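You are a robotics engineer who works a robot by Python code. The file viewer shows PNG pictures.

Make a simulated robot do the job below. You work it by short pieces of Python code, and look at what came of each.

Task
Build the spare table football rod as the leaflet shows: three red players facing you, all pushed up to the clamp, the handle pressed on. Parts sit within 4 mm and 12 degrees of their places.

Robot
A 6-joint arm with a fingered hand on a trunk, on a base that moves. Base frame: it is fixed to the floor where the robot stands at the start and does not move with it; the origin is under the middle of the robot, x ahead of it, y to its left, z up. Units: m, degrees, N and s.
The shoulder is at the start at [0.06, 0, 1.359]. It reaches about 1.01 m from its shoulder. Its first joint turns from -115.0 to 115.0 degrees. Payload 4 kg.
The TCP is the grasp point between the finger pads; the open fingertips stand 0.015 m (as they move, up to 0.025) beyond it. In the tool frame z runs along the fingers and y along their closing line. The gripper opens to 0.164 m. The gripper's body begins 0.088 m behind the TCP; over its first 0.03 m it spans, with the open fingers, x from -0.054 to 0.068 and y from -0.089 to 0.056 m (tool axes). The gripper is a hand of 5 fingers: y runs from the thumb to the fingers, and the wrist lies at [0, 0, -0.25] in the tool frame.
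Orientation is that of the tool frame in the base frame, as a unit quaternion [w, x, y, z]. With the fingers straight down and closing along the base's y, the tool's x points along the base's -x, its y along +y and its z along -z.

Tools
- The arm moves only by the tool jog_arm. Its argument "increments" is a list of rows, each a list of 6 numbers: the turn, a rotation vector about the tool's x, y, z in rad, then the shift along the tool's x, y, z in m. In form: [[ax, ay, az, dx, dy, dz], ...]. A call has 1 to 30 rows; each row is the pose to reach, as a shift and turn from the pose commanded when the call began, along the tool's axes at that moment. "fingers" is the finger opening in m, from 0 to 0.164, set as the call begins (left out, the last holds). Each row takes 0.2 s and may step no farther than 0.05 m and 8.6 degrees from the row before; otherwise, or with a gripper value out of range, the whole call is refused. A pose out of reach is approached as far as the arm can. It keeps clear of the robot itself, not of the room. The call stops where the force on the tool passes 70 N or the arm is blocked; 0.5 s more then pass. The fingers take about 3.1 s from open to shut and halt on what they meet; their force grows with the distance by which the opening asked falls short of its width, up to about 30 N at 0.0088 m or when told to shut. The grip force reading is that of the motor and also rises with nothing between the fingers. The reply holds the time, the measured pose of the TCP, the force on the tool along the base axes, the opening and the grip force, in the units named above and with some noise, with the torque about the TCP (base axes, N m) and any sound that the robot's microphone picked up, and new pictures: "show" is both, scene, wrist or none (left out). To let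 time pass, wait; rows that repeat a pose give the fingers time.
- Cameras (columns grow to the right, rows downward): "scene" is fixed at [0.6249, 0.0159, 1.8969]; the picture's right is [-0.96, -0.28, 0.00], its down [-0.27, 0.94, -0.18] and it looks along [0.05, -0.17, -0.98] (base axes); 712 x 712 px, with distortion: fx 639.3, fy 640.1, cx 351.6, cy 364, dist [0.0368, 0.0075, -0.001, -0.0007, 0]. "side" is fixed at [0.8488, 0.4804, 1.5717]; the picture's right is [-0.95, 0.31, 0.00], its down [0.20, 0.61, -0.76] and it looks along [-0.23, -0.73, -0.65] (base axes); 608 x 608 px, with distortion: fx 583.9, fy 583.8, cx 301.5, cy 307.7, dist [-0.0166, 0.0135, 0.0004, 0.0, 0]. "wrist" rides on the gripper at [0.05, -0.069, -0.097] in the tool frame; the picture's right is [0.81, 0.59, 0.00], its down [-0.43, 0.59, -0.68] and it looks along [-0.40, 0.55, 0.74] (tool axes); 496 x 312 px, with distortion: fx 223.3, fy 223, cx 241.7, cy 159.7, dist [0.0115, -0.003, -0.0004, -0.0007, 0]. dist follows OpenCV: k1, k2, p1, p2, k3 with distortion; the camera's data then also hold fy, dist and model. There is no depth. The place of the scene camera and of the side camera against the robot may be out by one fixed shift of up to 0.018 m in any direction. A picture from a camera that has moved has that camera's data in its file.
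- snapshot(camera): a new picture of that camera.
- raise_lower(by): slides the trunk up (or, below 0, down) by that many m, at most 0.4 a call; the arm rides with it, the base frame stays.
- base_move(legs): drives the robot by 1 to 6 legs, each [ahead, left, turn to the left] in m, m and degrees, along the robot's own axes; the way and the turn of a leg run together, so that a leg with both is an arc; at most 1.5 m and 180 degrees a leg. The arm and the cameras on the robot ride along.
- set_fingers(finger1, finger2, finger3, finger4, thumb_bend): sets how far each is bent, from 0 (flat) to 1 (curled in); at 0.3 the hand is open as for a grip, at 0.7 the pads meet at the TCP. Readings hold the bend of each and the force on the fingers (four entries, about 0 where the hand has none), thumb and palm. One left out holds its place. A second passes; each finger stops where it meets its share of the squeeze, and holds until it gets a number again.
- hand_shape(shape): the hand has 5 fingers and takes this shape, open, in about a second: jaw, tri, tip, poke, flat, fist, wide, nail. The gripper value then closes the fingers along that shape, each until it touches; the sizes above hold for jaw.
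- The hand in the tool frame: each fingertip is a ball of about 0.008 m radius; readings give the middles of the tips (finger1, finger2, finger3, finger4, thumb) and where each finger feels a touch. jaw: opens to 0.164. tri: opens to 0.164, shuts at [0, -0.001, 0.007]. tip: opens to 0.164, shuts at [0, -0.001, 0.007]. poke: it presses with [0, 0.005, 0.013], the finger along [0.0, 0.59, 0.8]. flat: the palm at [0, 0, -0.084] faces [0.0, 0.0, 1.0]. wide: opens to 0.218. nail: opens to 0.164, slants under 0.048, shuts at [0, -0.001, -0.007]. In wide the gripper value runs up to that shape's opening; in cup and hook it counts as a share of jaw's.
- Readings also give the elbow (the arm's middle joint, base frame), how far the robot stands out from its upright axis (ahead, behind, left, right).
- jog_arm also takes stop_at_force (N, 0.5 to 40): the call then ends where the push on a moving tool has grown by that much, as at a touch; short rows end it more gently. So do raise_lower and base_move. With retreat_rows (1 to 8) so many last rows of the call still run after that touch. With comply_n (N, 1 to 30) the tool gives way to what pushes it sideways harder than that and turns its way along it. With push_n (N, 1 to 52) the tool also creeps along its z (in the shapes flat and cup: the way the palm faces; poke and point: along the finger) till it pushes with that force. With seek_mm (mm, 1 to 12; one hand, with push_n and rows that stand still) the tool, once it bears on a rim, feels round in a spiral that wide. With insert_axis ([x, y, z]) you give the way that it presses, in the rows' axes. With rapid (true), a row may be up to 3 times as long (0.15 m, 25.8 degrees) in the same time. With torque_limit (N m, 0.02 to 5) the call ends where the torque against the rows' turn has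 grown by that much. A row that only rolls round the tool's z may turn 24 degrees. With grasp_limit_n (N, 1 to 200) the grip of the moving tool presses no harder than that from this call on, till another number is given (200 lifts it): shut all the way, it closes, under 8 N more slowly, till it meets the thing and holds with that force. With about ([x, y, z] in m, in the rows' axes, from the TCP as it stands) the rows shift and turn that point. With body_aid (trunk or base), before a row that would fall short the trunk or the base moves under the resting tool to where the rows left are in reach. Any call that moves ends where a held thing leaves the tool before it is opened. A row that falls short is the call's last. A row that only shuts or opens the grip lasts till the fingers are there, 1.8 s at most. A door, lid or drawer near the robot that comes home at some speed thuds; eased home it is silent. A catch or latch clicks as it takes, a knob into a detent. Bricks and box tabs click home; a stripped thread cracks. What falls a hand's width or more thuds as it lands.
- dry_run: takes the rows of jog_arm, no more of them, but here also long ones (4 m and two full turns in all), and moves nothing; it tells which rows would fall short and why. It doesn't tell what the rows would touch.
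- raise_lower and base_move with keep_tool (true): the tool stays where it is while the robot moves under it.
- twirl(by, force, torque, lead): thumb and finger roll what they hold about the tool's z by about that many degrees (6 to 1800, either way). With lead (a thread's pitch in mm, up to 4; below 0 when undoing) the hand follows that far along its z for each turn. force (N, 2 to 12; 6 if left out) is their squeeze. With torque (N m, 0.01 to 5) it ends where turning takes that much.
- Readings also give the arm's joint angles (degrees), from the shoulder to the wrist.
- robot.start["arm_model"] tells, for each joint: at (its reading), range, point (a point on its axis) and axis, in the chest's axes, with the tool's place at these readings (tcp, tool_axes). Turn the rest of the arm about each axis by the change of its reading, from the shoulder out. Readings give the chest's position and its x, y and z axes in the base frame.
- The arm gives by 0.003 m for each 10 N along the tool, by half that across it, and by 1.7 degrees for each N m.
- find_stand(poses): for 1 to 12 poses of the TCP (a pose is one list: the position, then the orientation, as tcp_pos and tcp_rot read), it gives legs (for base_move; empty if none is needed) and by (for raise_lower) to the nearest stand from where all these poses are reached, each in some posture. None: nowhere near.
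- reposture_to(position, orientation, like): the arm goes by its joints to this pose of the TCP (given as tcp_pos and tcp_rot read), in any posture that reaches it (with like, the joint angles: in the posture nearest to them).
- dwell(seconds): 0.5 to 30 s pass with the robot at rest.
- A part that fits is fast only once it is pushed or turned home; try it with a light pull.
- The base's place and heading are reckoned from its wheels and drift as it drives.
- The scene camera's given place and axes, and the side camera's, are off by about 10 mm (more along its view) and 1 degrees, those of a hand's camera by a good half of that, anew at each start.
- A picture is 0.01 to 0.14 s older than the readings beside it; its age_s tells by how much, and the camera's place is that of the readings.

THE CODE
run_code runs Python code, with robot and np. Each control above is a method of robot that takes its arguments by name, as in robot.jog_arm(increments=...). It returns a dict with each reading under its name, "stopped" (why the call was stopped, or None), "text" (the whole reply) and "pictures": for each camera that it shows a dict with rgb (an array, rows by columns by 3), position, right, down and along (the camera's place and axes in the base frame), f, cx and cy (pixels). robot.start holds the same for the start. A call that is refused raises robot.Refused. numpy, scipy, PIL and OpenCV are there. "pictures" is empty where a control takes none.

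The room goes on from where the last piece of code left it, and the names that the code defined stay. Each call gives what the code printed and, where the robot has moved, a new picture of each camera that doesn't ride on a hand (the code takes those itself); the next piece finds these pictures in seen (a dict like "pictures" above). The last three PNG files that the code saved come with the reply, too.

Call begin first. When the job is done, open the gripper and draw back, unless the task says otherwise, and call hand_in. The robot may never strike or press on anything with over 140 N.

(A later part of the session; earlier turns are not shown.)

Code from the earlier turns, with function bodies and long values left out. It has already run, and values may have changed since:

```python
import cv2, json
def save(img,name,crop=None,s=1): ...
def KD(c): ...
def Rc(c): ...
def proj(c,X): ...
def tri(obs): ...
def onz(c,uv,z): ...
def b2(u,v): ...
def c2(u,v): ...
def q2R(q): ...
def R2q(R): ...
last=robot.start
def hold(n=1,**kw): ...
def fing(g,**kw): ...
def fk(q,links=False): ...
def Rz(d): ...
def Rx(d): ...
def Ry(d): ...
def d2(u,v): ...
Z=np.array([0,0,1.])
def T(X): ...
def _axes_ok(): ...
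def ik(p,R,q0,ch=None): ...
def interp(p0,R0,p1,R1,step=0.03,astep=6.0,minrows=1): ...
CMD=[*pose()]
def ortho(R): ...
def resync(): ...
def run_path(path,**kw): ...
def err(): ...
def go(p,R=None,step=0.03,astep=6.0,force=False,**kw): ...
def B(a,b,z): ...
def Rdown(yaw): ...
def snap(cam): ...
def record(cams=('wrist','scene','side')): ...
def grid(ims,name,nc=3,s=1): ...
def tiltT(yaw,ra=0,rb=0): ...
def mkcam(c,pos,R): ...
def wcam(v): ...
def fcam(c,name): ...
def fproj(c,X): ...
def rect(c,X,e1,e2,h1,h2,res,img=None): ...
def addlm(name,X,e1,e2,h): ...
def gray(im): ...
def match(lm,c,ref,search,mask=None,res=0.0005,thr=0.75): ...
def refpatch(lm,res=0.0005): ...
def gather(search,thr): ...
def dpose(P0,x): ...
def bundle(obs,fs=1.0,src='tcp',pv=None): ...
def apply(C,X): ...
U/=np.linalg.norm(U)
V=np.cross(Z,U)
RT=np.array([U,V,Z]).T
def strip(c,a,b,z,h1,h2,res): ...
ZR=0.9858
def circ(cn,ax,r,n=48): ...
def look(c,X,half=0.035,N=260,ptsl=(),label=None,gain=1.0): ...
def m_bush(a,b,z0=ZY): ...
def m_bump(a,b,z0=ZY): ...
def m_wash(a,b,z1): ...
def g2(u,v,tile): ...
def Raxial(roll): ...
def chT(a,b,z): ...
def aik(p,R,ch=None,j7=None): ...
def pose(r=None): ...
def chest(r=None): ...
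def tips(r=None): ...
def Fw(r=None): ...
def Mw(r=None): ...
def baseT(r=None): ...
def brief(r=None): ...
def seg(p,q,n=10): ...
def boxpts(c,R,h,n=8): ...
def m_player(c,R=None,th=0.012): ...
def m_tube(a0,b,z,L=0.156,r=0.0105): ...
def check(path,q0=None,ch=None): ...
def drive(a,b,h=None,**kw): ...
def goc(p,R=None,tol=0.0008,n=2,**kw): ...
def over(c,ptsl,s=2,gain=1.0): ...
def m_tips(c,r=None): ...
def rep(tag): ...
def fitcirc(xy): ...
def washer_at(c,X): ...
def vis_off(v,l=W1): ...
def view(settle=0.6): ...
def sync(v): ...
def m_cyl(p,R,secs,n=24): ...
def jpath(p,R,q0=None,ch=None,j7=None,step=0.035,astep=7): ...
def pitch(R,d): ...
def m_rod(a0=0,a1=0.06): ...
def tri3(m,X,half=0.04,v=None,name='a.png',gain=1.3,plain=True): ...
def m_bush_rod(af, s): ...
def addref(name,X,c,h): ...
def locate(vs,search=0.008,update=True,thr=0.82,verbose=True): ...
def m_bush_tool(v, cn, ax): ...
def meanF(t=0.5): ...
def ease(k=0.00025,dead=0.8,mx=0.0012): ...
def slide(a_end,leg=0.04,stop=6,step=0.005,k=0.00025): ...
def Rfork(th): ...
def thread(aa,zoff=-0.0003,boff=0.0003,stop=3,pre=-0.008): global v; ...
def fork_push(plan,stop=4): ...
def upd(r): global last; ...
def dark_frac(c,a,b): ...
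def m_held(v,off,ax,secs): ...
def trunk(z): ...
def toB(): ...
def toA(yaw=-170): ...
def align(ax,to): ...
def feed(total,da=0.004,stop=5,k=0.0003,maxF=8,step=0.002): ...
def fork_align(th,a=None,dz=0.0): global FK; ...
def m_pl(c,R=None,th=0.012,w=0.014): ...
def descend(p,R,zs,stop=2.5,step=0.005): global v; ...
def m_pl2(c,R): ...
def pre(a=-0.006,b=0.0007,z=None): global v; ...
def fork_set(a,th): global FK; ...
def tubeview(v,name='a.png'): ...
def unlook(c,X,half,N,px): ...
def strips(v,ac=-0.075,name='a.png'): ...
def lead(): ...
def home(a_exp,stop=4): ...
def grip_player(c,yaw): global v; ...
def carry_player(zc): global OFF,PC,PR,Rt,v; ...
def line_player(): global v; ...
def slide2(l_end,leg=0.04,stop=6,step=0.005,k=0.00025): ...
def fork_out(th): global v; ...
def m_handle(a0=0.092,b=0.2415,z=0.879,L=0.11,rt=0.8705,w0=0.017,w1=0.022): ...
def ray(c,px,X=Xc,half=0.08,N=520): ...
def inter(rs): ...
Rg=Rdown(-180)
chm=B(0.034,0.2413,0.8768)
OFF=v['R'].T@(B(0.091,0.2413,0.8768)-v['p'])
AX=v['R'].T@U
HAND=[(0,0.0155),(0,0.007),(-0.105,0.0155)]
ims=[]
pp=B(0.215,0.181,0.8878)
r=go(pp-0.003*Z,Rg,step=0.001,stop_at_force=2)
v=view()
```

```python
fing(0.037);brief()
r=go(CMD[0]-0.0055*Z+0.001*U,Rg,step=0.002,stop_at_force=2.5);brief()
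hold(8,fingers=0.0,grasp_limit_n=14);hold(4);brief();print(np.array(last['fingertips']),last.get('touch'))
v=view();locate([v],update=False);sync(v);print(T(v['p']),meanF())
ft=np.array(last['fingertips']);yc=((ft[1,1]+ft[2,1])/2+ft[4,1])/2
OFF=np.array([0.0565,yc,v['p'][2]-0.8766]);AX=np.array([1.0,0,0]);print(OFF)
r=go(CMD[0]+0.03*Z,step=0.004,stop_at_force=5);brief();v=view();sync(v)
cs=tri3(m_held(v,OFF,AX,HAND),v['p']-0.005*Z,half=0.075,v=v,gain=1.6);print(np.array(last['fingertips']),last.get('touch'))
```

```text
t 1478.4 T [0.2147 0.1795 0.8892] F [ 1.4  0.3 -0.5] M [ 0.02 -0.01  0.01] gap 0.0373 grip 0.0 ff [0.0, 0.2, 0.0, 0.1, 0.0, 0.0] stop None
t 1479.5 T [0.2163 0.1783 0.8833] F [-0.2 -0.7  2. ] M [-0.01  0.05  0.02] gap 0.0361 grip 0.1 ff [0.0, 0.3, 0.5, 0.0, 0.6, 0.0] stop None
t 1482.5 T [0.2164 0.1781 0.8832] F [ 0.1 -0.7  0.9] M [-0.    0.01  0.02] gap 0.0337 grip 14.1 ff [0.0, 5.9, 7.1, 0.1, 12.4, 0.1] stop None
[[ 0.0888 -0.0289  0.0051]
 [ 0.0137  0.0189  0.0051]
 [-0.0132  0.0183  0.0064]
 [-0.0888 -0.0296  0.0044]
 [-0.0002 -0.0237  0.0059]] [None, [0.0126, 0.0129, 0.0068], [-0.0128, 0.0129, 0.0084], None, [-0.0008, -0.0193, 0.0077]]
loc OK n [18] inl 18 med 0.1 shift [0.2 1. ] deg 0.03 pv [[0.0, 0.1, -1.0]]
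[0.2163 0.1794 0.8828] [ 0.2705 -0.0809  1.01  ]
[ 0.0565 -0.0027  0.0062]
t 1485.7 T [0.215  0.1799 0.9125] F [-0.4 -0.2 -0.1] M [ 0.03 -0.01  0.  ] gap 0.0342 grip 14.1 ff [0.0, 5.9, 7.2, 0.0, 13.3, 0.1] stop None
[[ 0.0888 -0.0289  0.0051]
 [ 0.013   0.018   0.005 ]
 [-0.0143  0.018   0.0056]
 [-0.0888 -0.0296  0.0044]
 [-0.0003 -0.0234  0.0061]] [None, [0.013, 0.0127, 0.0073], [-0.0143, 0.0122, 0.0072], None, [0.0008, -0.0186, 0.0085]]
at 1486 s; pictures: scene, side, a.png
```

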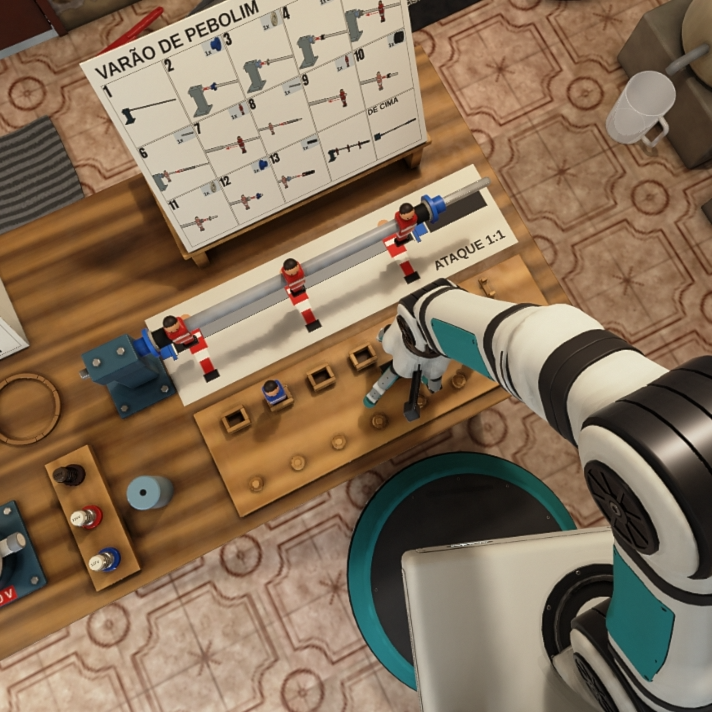

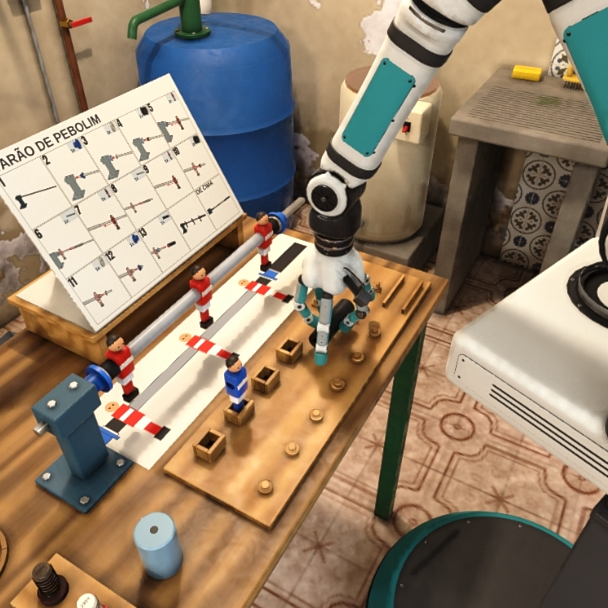

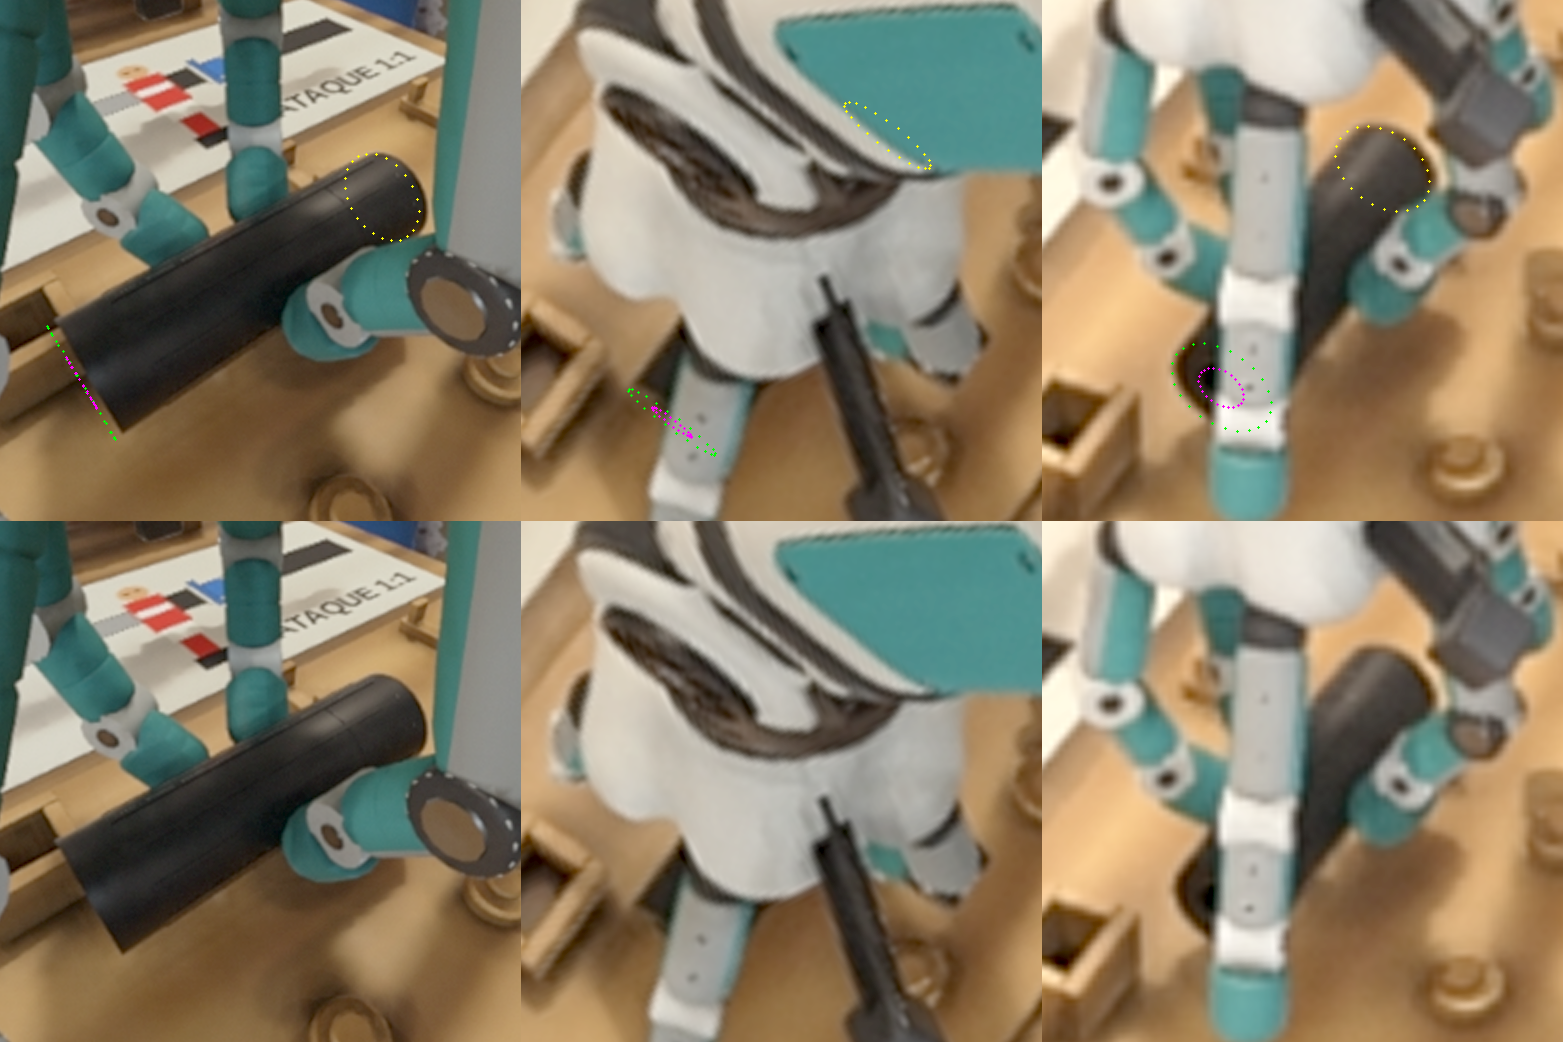

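```python
OFF=np.array([0.0545,-0.0027,0.0066]);Rt=Rdown(-180)
go(B(0.20,0.17,1.0),Rt,step=0.02);go(B(0.10,0.10,1.09),Rt);v=view();locate([v]);sync(v)
go(B(-0.08,0.0,1.07),Rt);go(B(-0.016,0.0003,ZR)-Rt@OFF,Rt,step=0.012);brief()
v=view();print('read',T(v['p']+v['R']@OFF));locate([v],update=False);print('vis',T(v['p']+v['R']@OFF),RT.T@v['R']@AX)
def hstrips(v,ac=-0.05,name='b.png',r=0.0155,gain=1.5):
    cs=[wcam(v),fcam(snap('scene'),'scene'),fcam(snap('side'),'side')];ims=[];k=int(round(r/0.0002))
    for c in cs:
        im,e2=strip(c,ac,0.0003,ZR,500,115,0.0002);im=(255*(im/255.)**(1/gain)).astype(np.uint8);im[115,::4]=(255,0,0);im[115-k,::8]=(0,255,0);im[115+k,::8]=(0,255,0)
        cv2.putText(im,'%.2f %.2f'%(e2@V,e2@Z),(3,14),0,0.5,(255,255,0));ims.append(im)
    grid(ims,name,1,1.5);return cs
cs=tri3(m_held(v,OFF,AX,HAND)+m_rod(),v['p']+v['R']@OFF,half=0.035,v=v,gain=1.7);hstrips(v);
```

```text
loc OK n [14] inl 14 med 0.08 shift [-0.2  1.6] deg 0.11 pv [[-0.0, 0.0, -0.0]]
t 1493.7 T [-0.0723 -0.0026  0.9905] F [-0.1 -0.2 -0.9] M [ 0.02 -0.03  0.03] gap 0.0339 grip 14.1 ff [0.0, 5.6, 6.8, 0.0, 12.5, 0.1] stop None
read [-0.0184  0.0004  0.9834]
too few landmarks [2]
vis [-0.0184  0.0004  0.9834] [ 1.      0.0045 -0.0005]
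at 1494 s; pictures: scene, side, a.png, b.png
```

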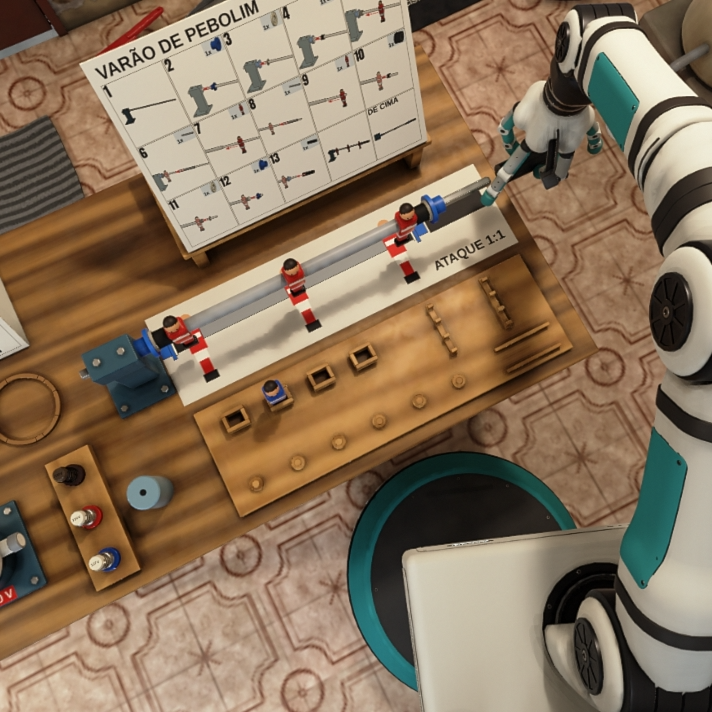

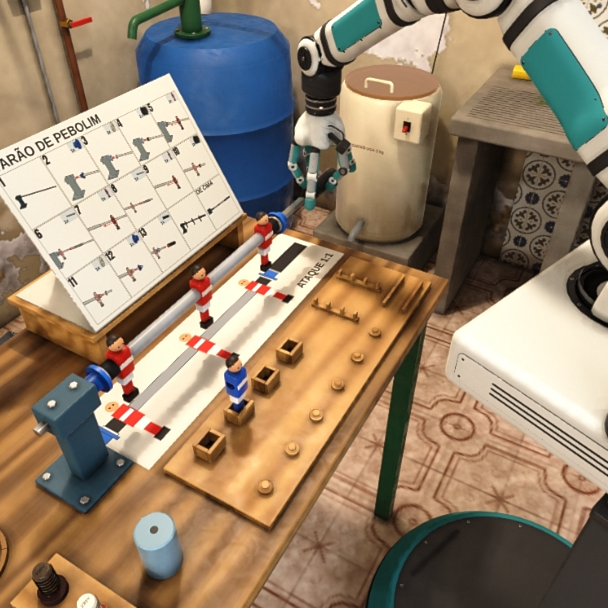

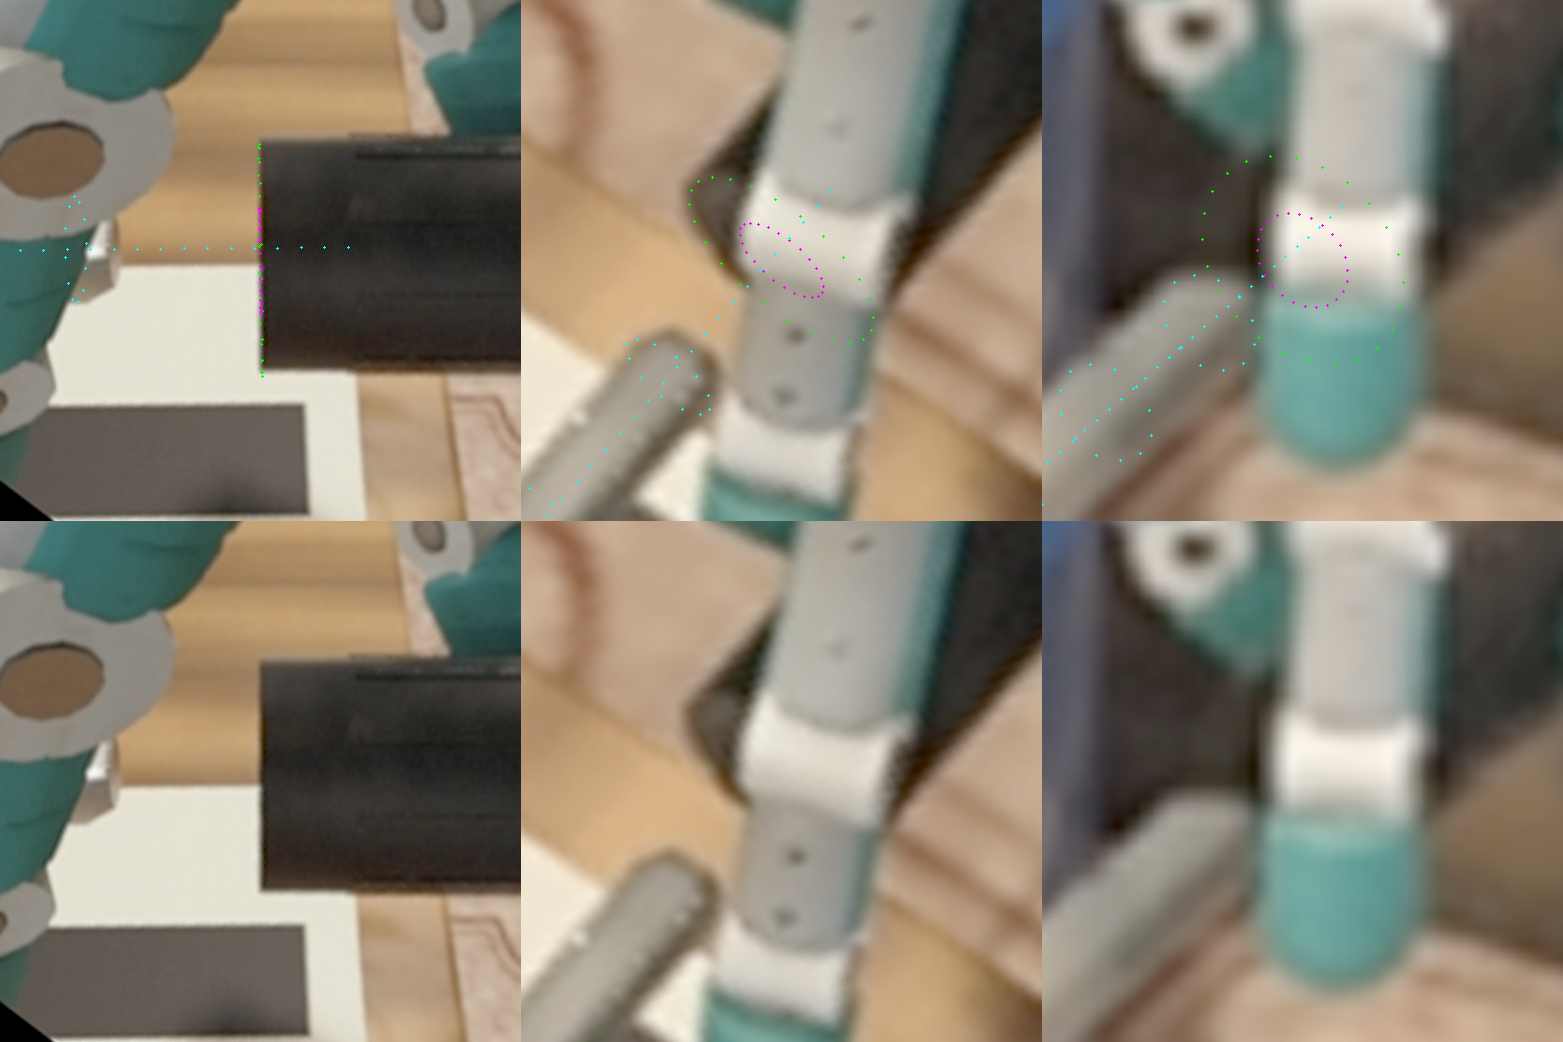

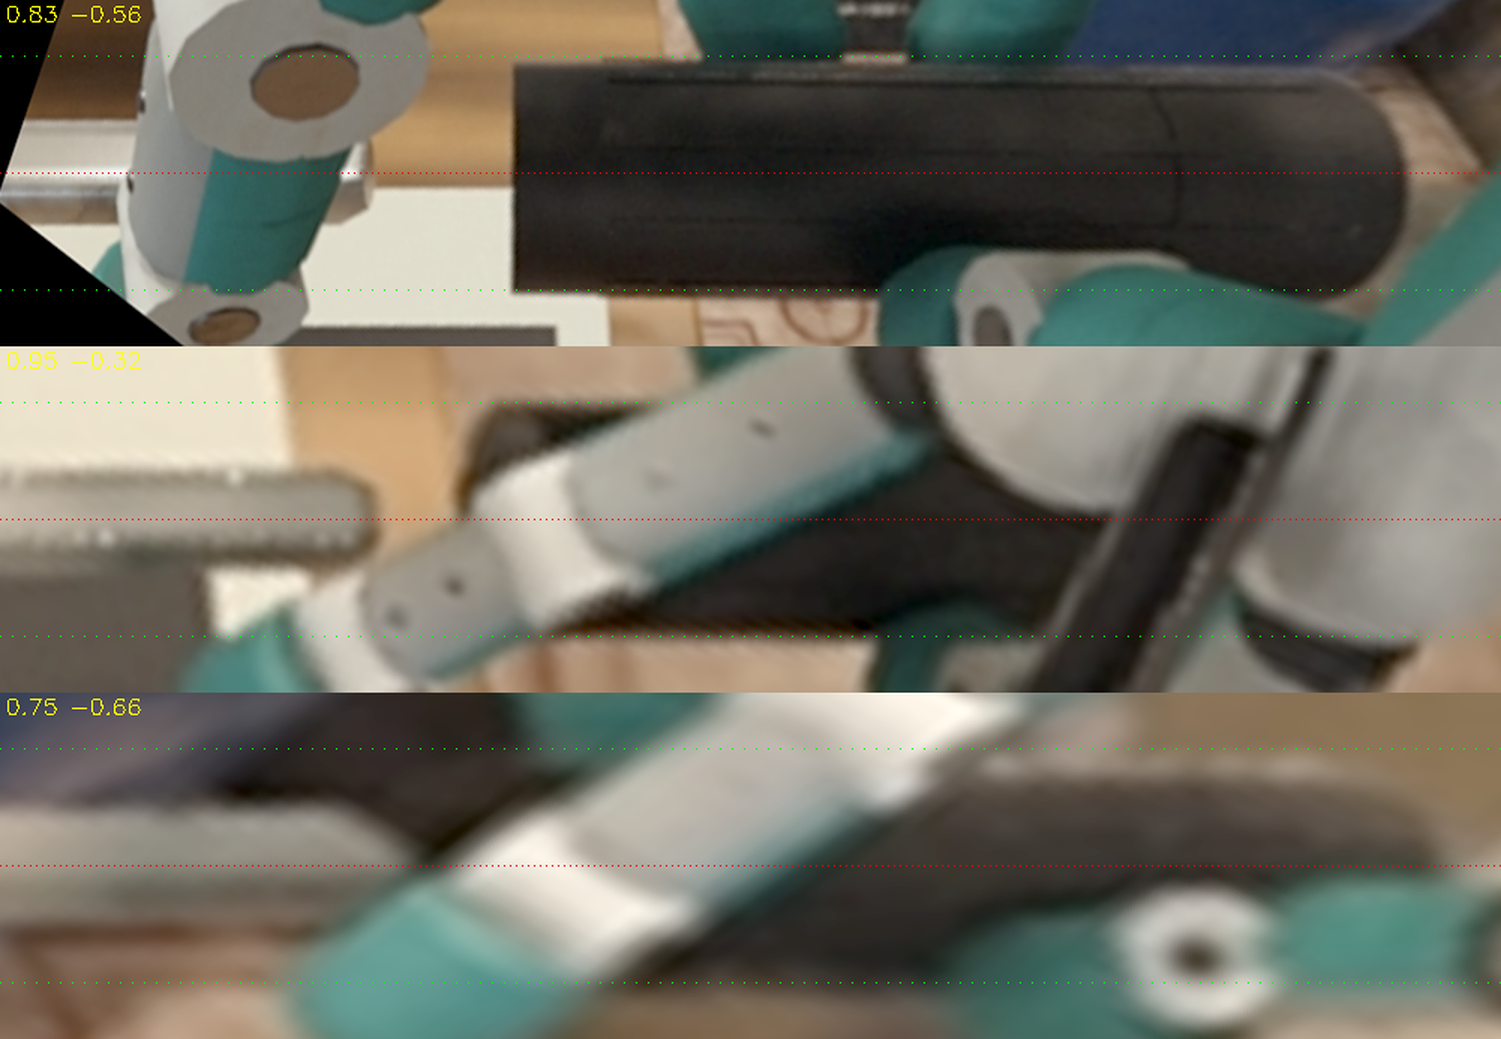

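```python
OFF=v['R'].T@(B(-0.0184,0.0002,ZR-0.0019)-v['p']);AX=v['R'].T@(U+0.002*V+0.013*Z);AX/=np.linalg.norm(AX);print(OFF,AX)
Rt=Rdown(-180)@align(AX,[1,0,0]);sync(v)
go(B(-0.007,0.0003,ZR-0.0002)-Rt@OFF,Rt,step=0.004,astep=2);v=view();sync(v);print('read',T(v['p']+v['R']@OFF),RT.T@v['R']@AX)
e=B(0,0.0003,ZR-0.0002)-(v['p']+v['R']@OFF);e-=U*(e@U)
if np.linalg.norm(e)>0.001: go(CMD[0]+0.7*e,Rt);v=view();sync(v);print(T(v['p']+v['R']@OFF))
hstrips(v,ac=-0.04,name='a.png')
ok=feed(0.03,0.003,stop=4,maxF=7,step=0.0015);print(ok)
v=view();hstrips(v,ac=-0.01);print(T(v['p']+v['R']@OFF),last['finger forces'])
```

```text
[ 0.0545 -0.0025  0.0061] [ 0.9999  0.0025 -0.0135]
read [-0.0062  0.0005  0.9858] [ 1.      0.0001 -0.0019]
F0 [-0.1 -0.3 -0.5] F [-0.1 -0.2 -0.4] M [ 0.01 -0.01  0.04] at [-0.0032 -0.0012  0.9863]
F0 [ 0.2  0.2 -0.5] F [-0.6  0.6 -1.6] M [-0.02  0.01  0.01] at [ 0.0004 -0.0011  0.986 ]
F0 [ 0.   0.4 -0.9] F [-0.1  0.6 -0.7] M [ 0.   -0.01 -0.01] at [ 0.0027 -0.0021  0.9862]
F0 [-0.2  0.3 -0.3] F [-0.3  0.5 -0.5] M [-0.01 -0.03  0.  ] at [ 0.0042 -0.0006  0.9854]
F0 [-0.9  0.1 -0.2] F [ 0.2  0.4 -0.2] M [-0.   -0.05  0.06] at [ 0.0089 -0.0002  0.9849]
F0 [-0.2  0.5 -0.3] F [-1.   0.5  0.6] M [-0.   -0.02  0.05] at [ 0.012  -0.      0.9851]
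F0 [-0.2  0.7 -0.4] F [-0.1 -0.  -1.2] M [-0.   -0.02  0.06] at [0.0146 0.0007 0.9877]
F0 [-0.1  1.  -0.5] F [ 0.4  0.5 -0.1] M [ 0.   -0.03  0.05] at [ 0.0172 -0.0004  0.9847]
F0 [-0.1 -0.  -0.3] F [-0.1  0.3 -0.2] M [-0.03 -0.02  0.03] at [0.0216 0.0003 0.9852]
F0 [-0.6  0.5  0.1] F [-0.4  2.5  0.1] M [0.03 0.03 0.06] at [ 0.024  -0.0007  0.9866]
True
[ 0.0234 -0.0006  0.9867] [0.0, 4.7, 7.4, 0.1, 13.8, 0.1]
at 1511 s; pictures: scene, side, a.png, b.png
```

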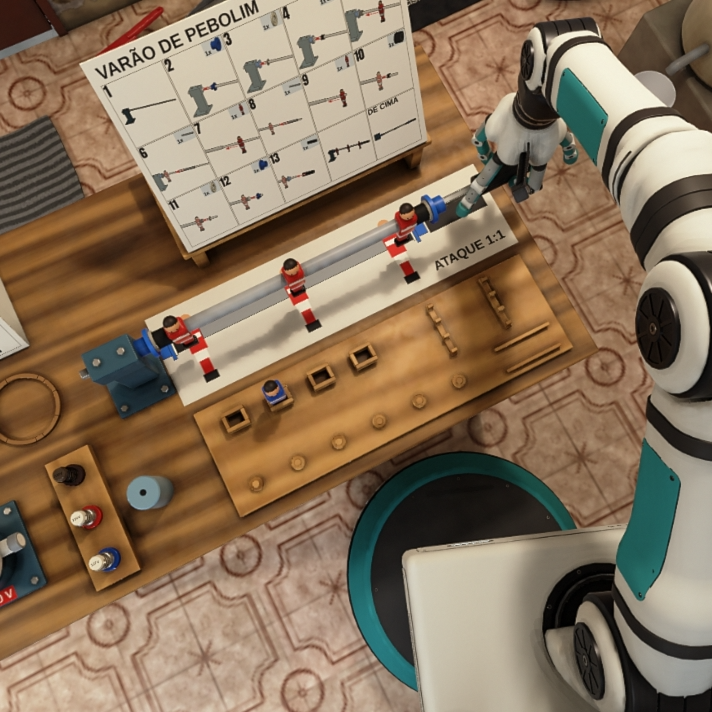

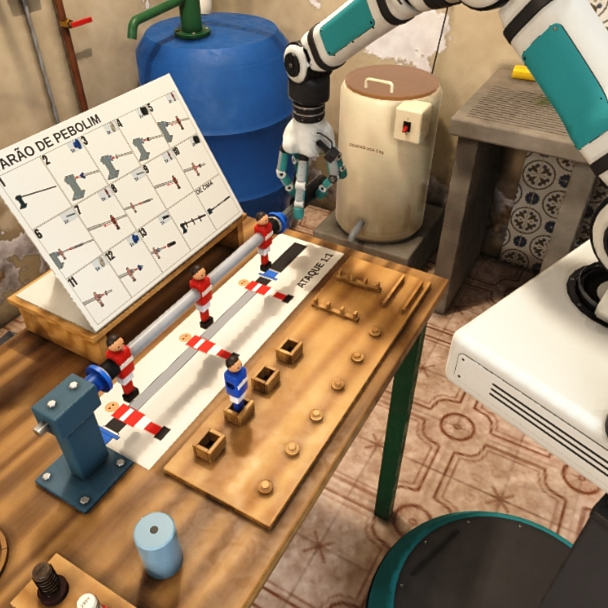

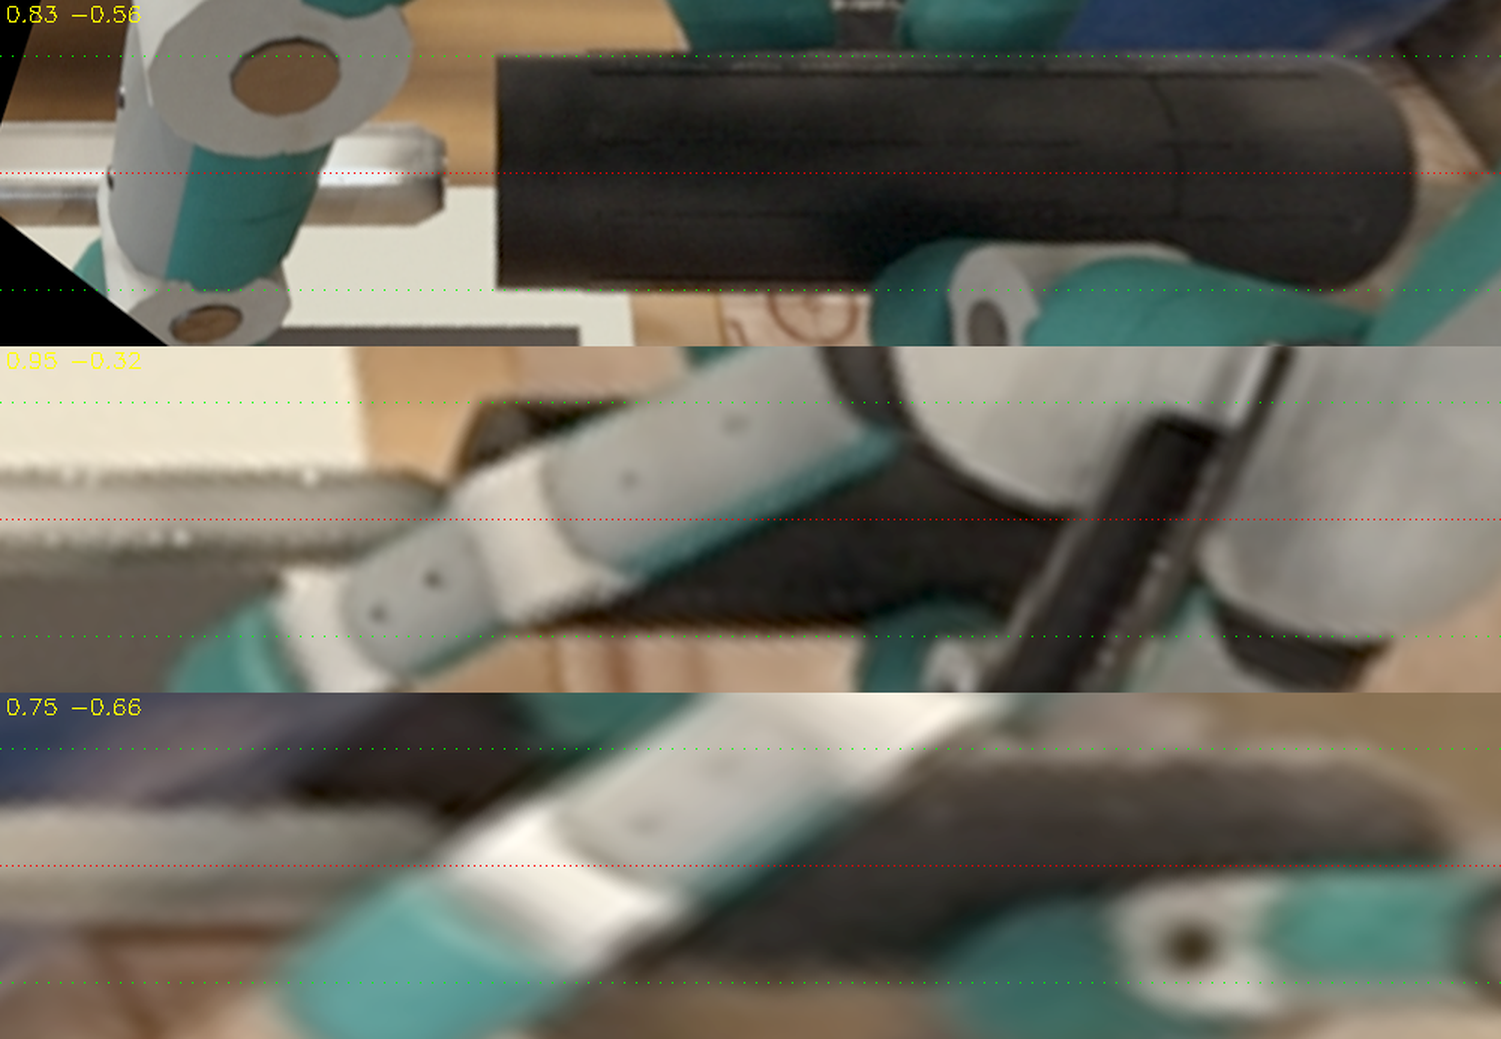

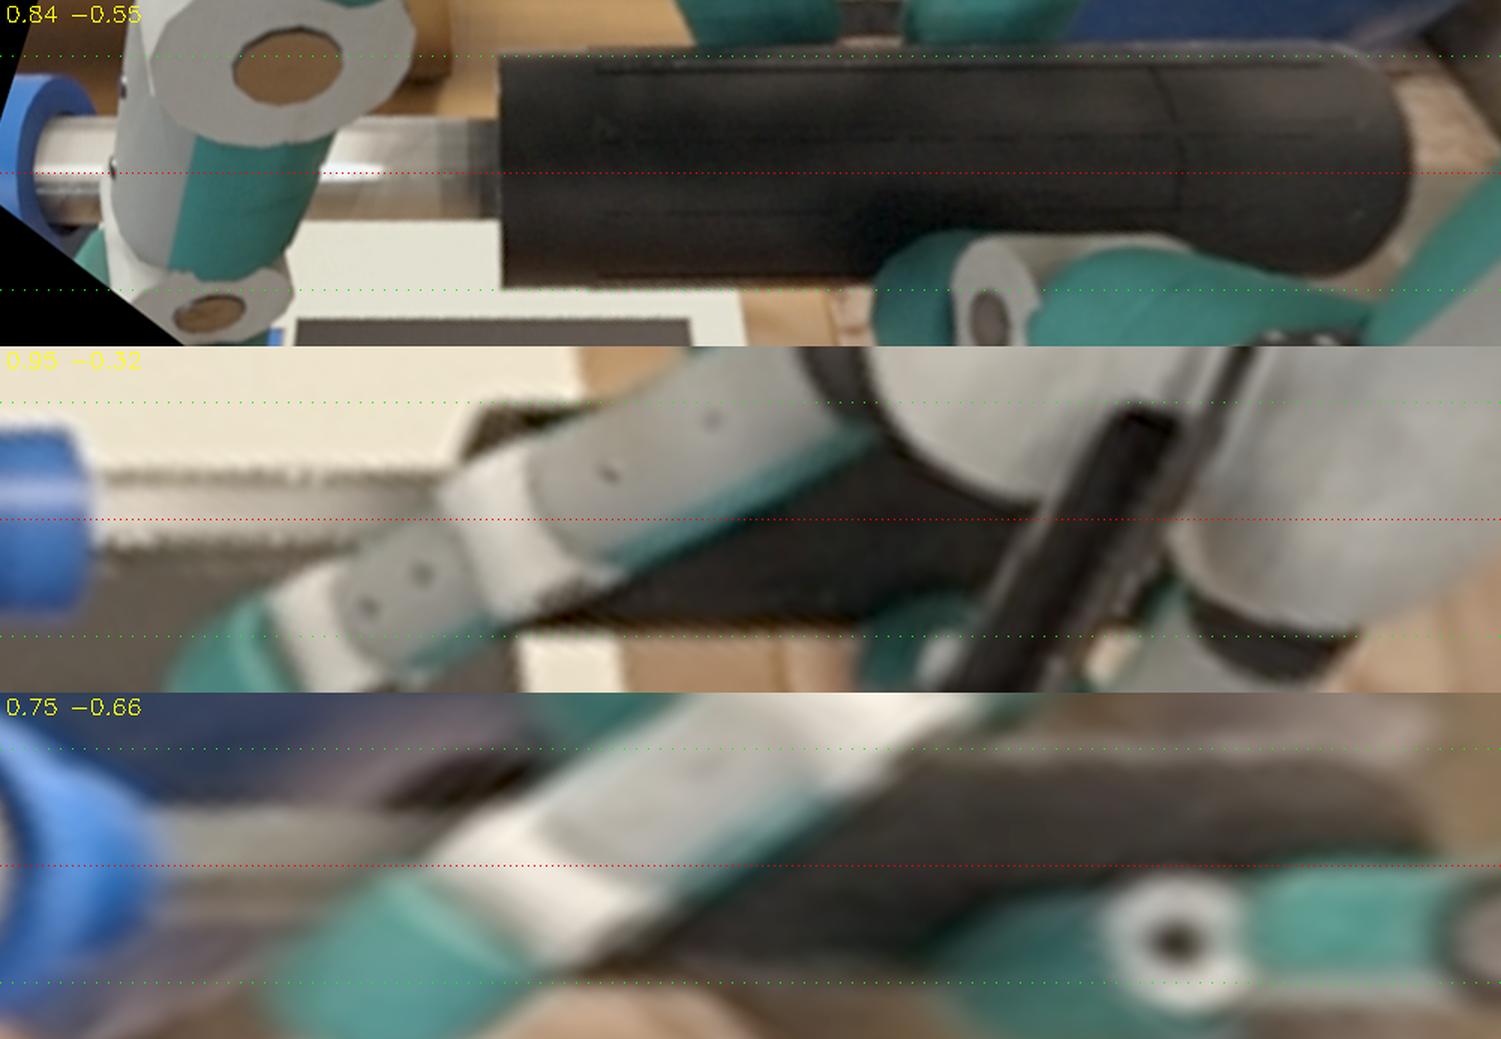

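```python
ok=feed(0.029,0.005,stop=5,maxF=8,step=0.002);print(ok)
v=view();locate([v],update=False);hstrips(v,ac=0.025);print(T(v['p']+v['R']@OFF),last['finger forces'],np.array(last['fingertips']))
```

```text
F0 [-0.2  1.9 -0.3] F [-0.6  0.8  0.5] M [-0.03 -0.05  0.02] at [0.0279 0.0004 0.9861]
F0 [-0.4  0.3 -0.3] F [-0.  -0.2 -0.1] M [-0.01 -0.02  0.02] at [0.033  0.0017 0.9869]
F0 [-0.2 -0.5 -0.1] F [-1.9 -1.9  0.9] M [0.01 0.02 0.02] at [0.0385 0.0008 0.9861]
F0 [-1.7 -1.   0.2] F [-0.6  0.7  0.4] M [-0.01 -0.03  0.03] at [ 0.0451 -0.0006  0.9856]
F0 [-0.2  0.8  0.4] F [ 0.6 -0.2 -1.2] M [ 0.   -0.01 -0.01] at [0.0504 0.0005 0.9875]
F0 [ 0.3  0.2 -0.7] F [-0.7  0.3 -0.8] M [-0.   -0.02  0.  ] at [0.0545 0.0003 0.9859]
True
loc OK n [7] inl 5 med 0.33 shift [ 0.1 -0.1] deg 0.02 pv [[0.0, -0.0, 0.1]]
[0.0548 0.0003 0.9858] [0.0, 5.3, 6.6, 0.0, 12.2, 0.0] [[ 0.0888 -0.0289  0.0051]
 [ 0.0134  0.0178  0.0046]
 [-0.0138  0.0168  0.0056]
 [-0.0888 -0.0296  0.0044]
 [-0.0003 -0.0234  0.0061]]
at 1521 s; pictures: scene, side, b.png
```

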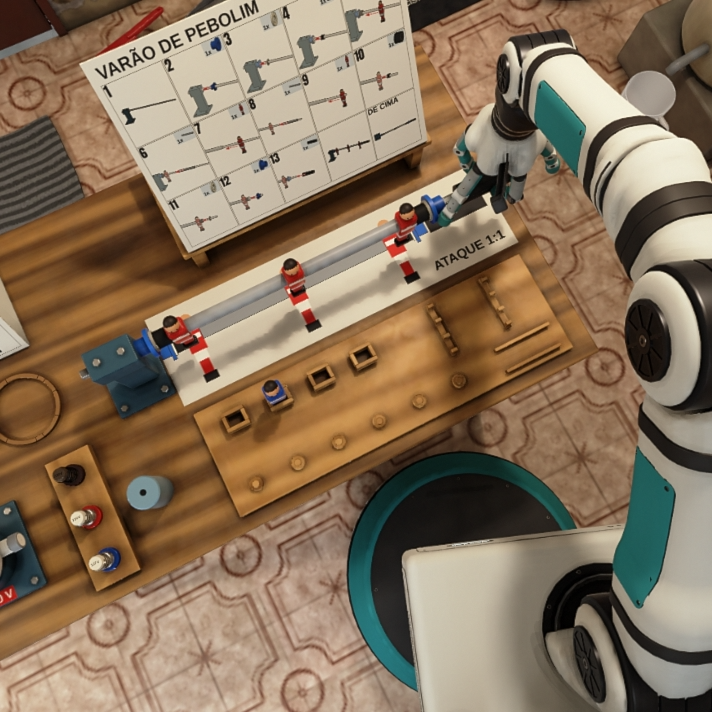

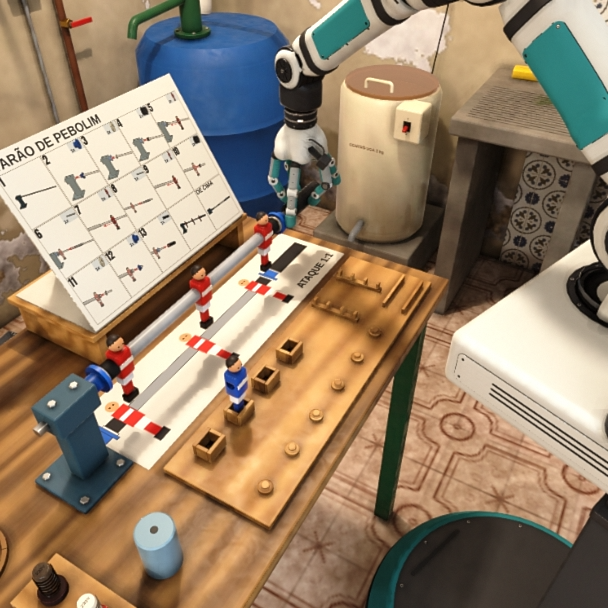

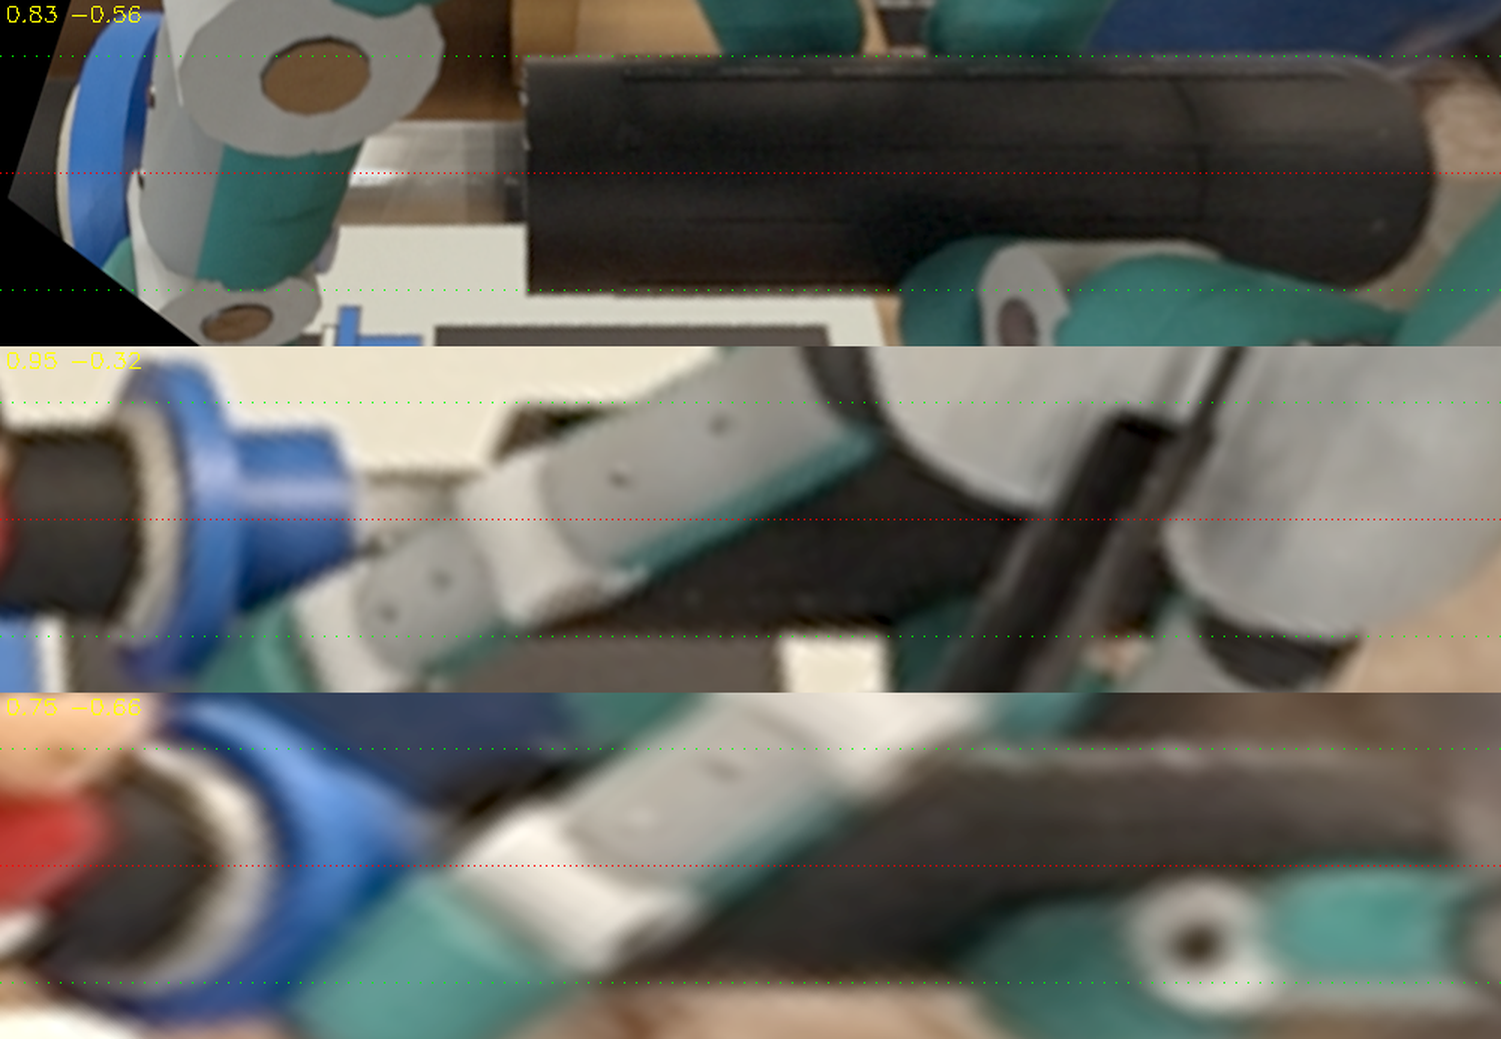

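```python
sync(v);print(last['bend']);bd=last['bend']
r=upd(robot.set_fingers(finger2=bd[1]-0.055,finger3=bd[2]-0.055,thumb_bend=bd[4]-0.06));hold(3);brief();print(np.array(last['fingertips']),last['bend'])
v=view();locate([v],update=False);sync(v);hstrips(v,ac=0.025,name='a.png');
```

```text
[0.27, 0.64, 0.64, 0.27, 0.61]
t 1522.2 T [ 0.0002 -0.0024  0.993 ] F [0.  0.  0.6] M [ 0.02 -0.03  0.01] gap 0.0748 grip 0.0 ff [0.0, 0.0, 0.0, 0.0, 0.0, 0.1] stop None
[[ 0.0888 -0.0289  0.0051]
 [ 0.0191  0.0259  0.0078]
 [-0.0198  0.026   0.0068]
 [-0.0888 -0.0296  0.0044]
 [-0.0005 -0.0392  0.0061]] [0.27, 0.58, 0.58, 0.27, 0.55]
loc OK n [7] inl 5 med 0.37 shift [ 0.1 -0.2] deg 0.01 pv [[0.0, -0.0, 0.0]]
at 1523 s; pictures: scene, side, a.png
```

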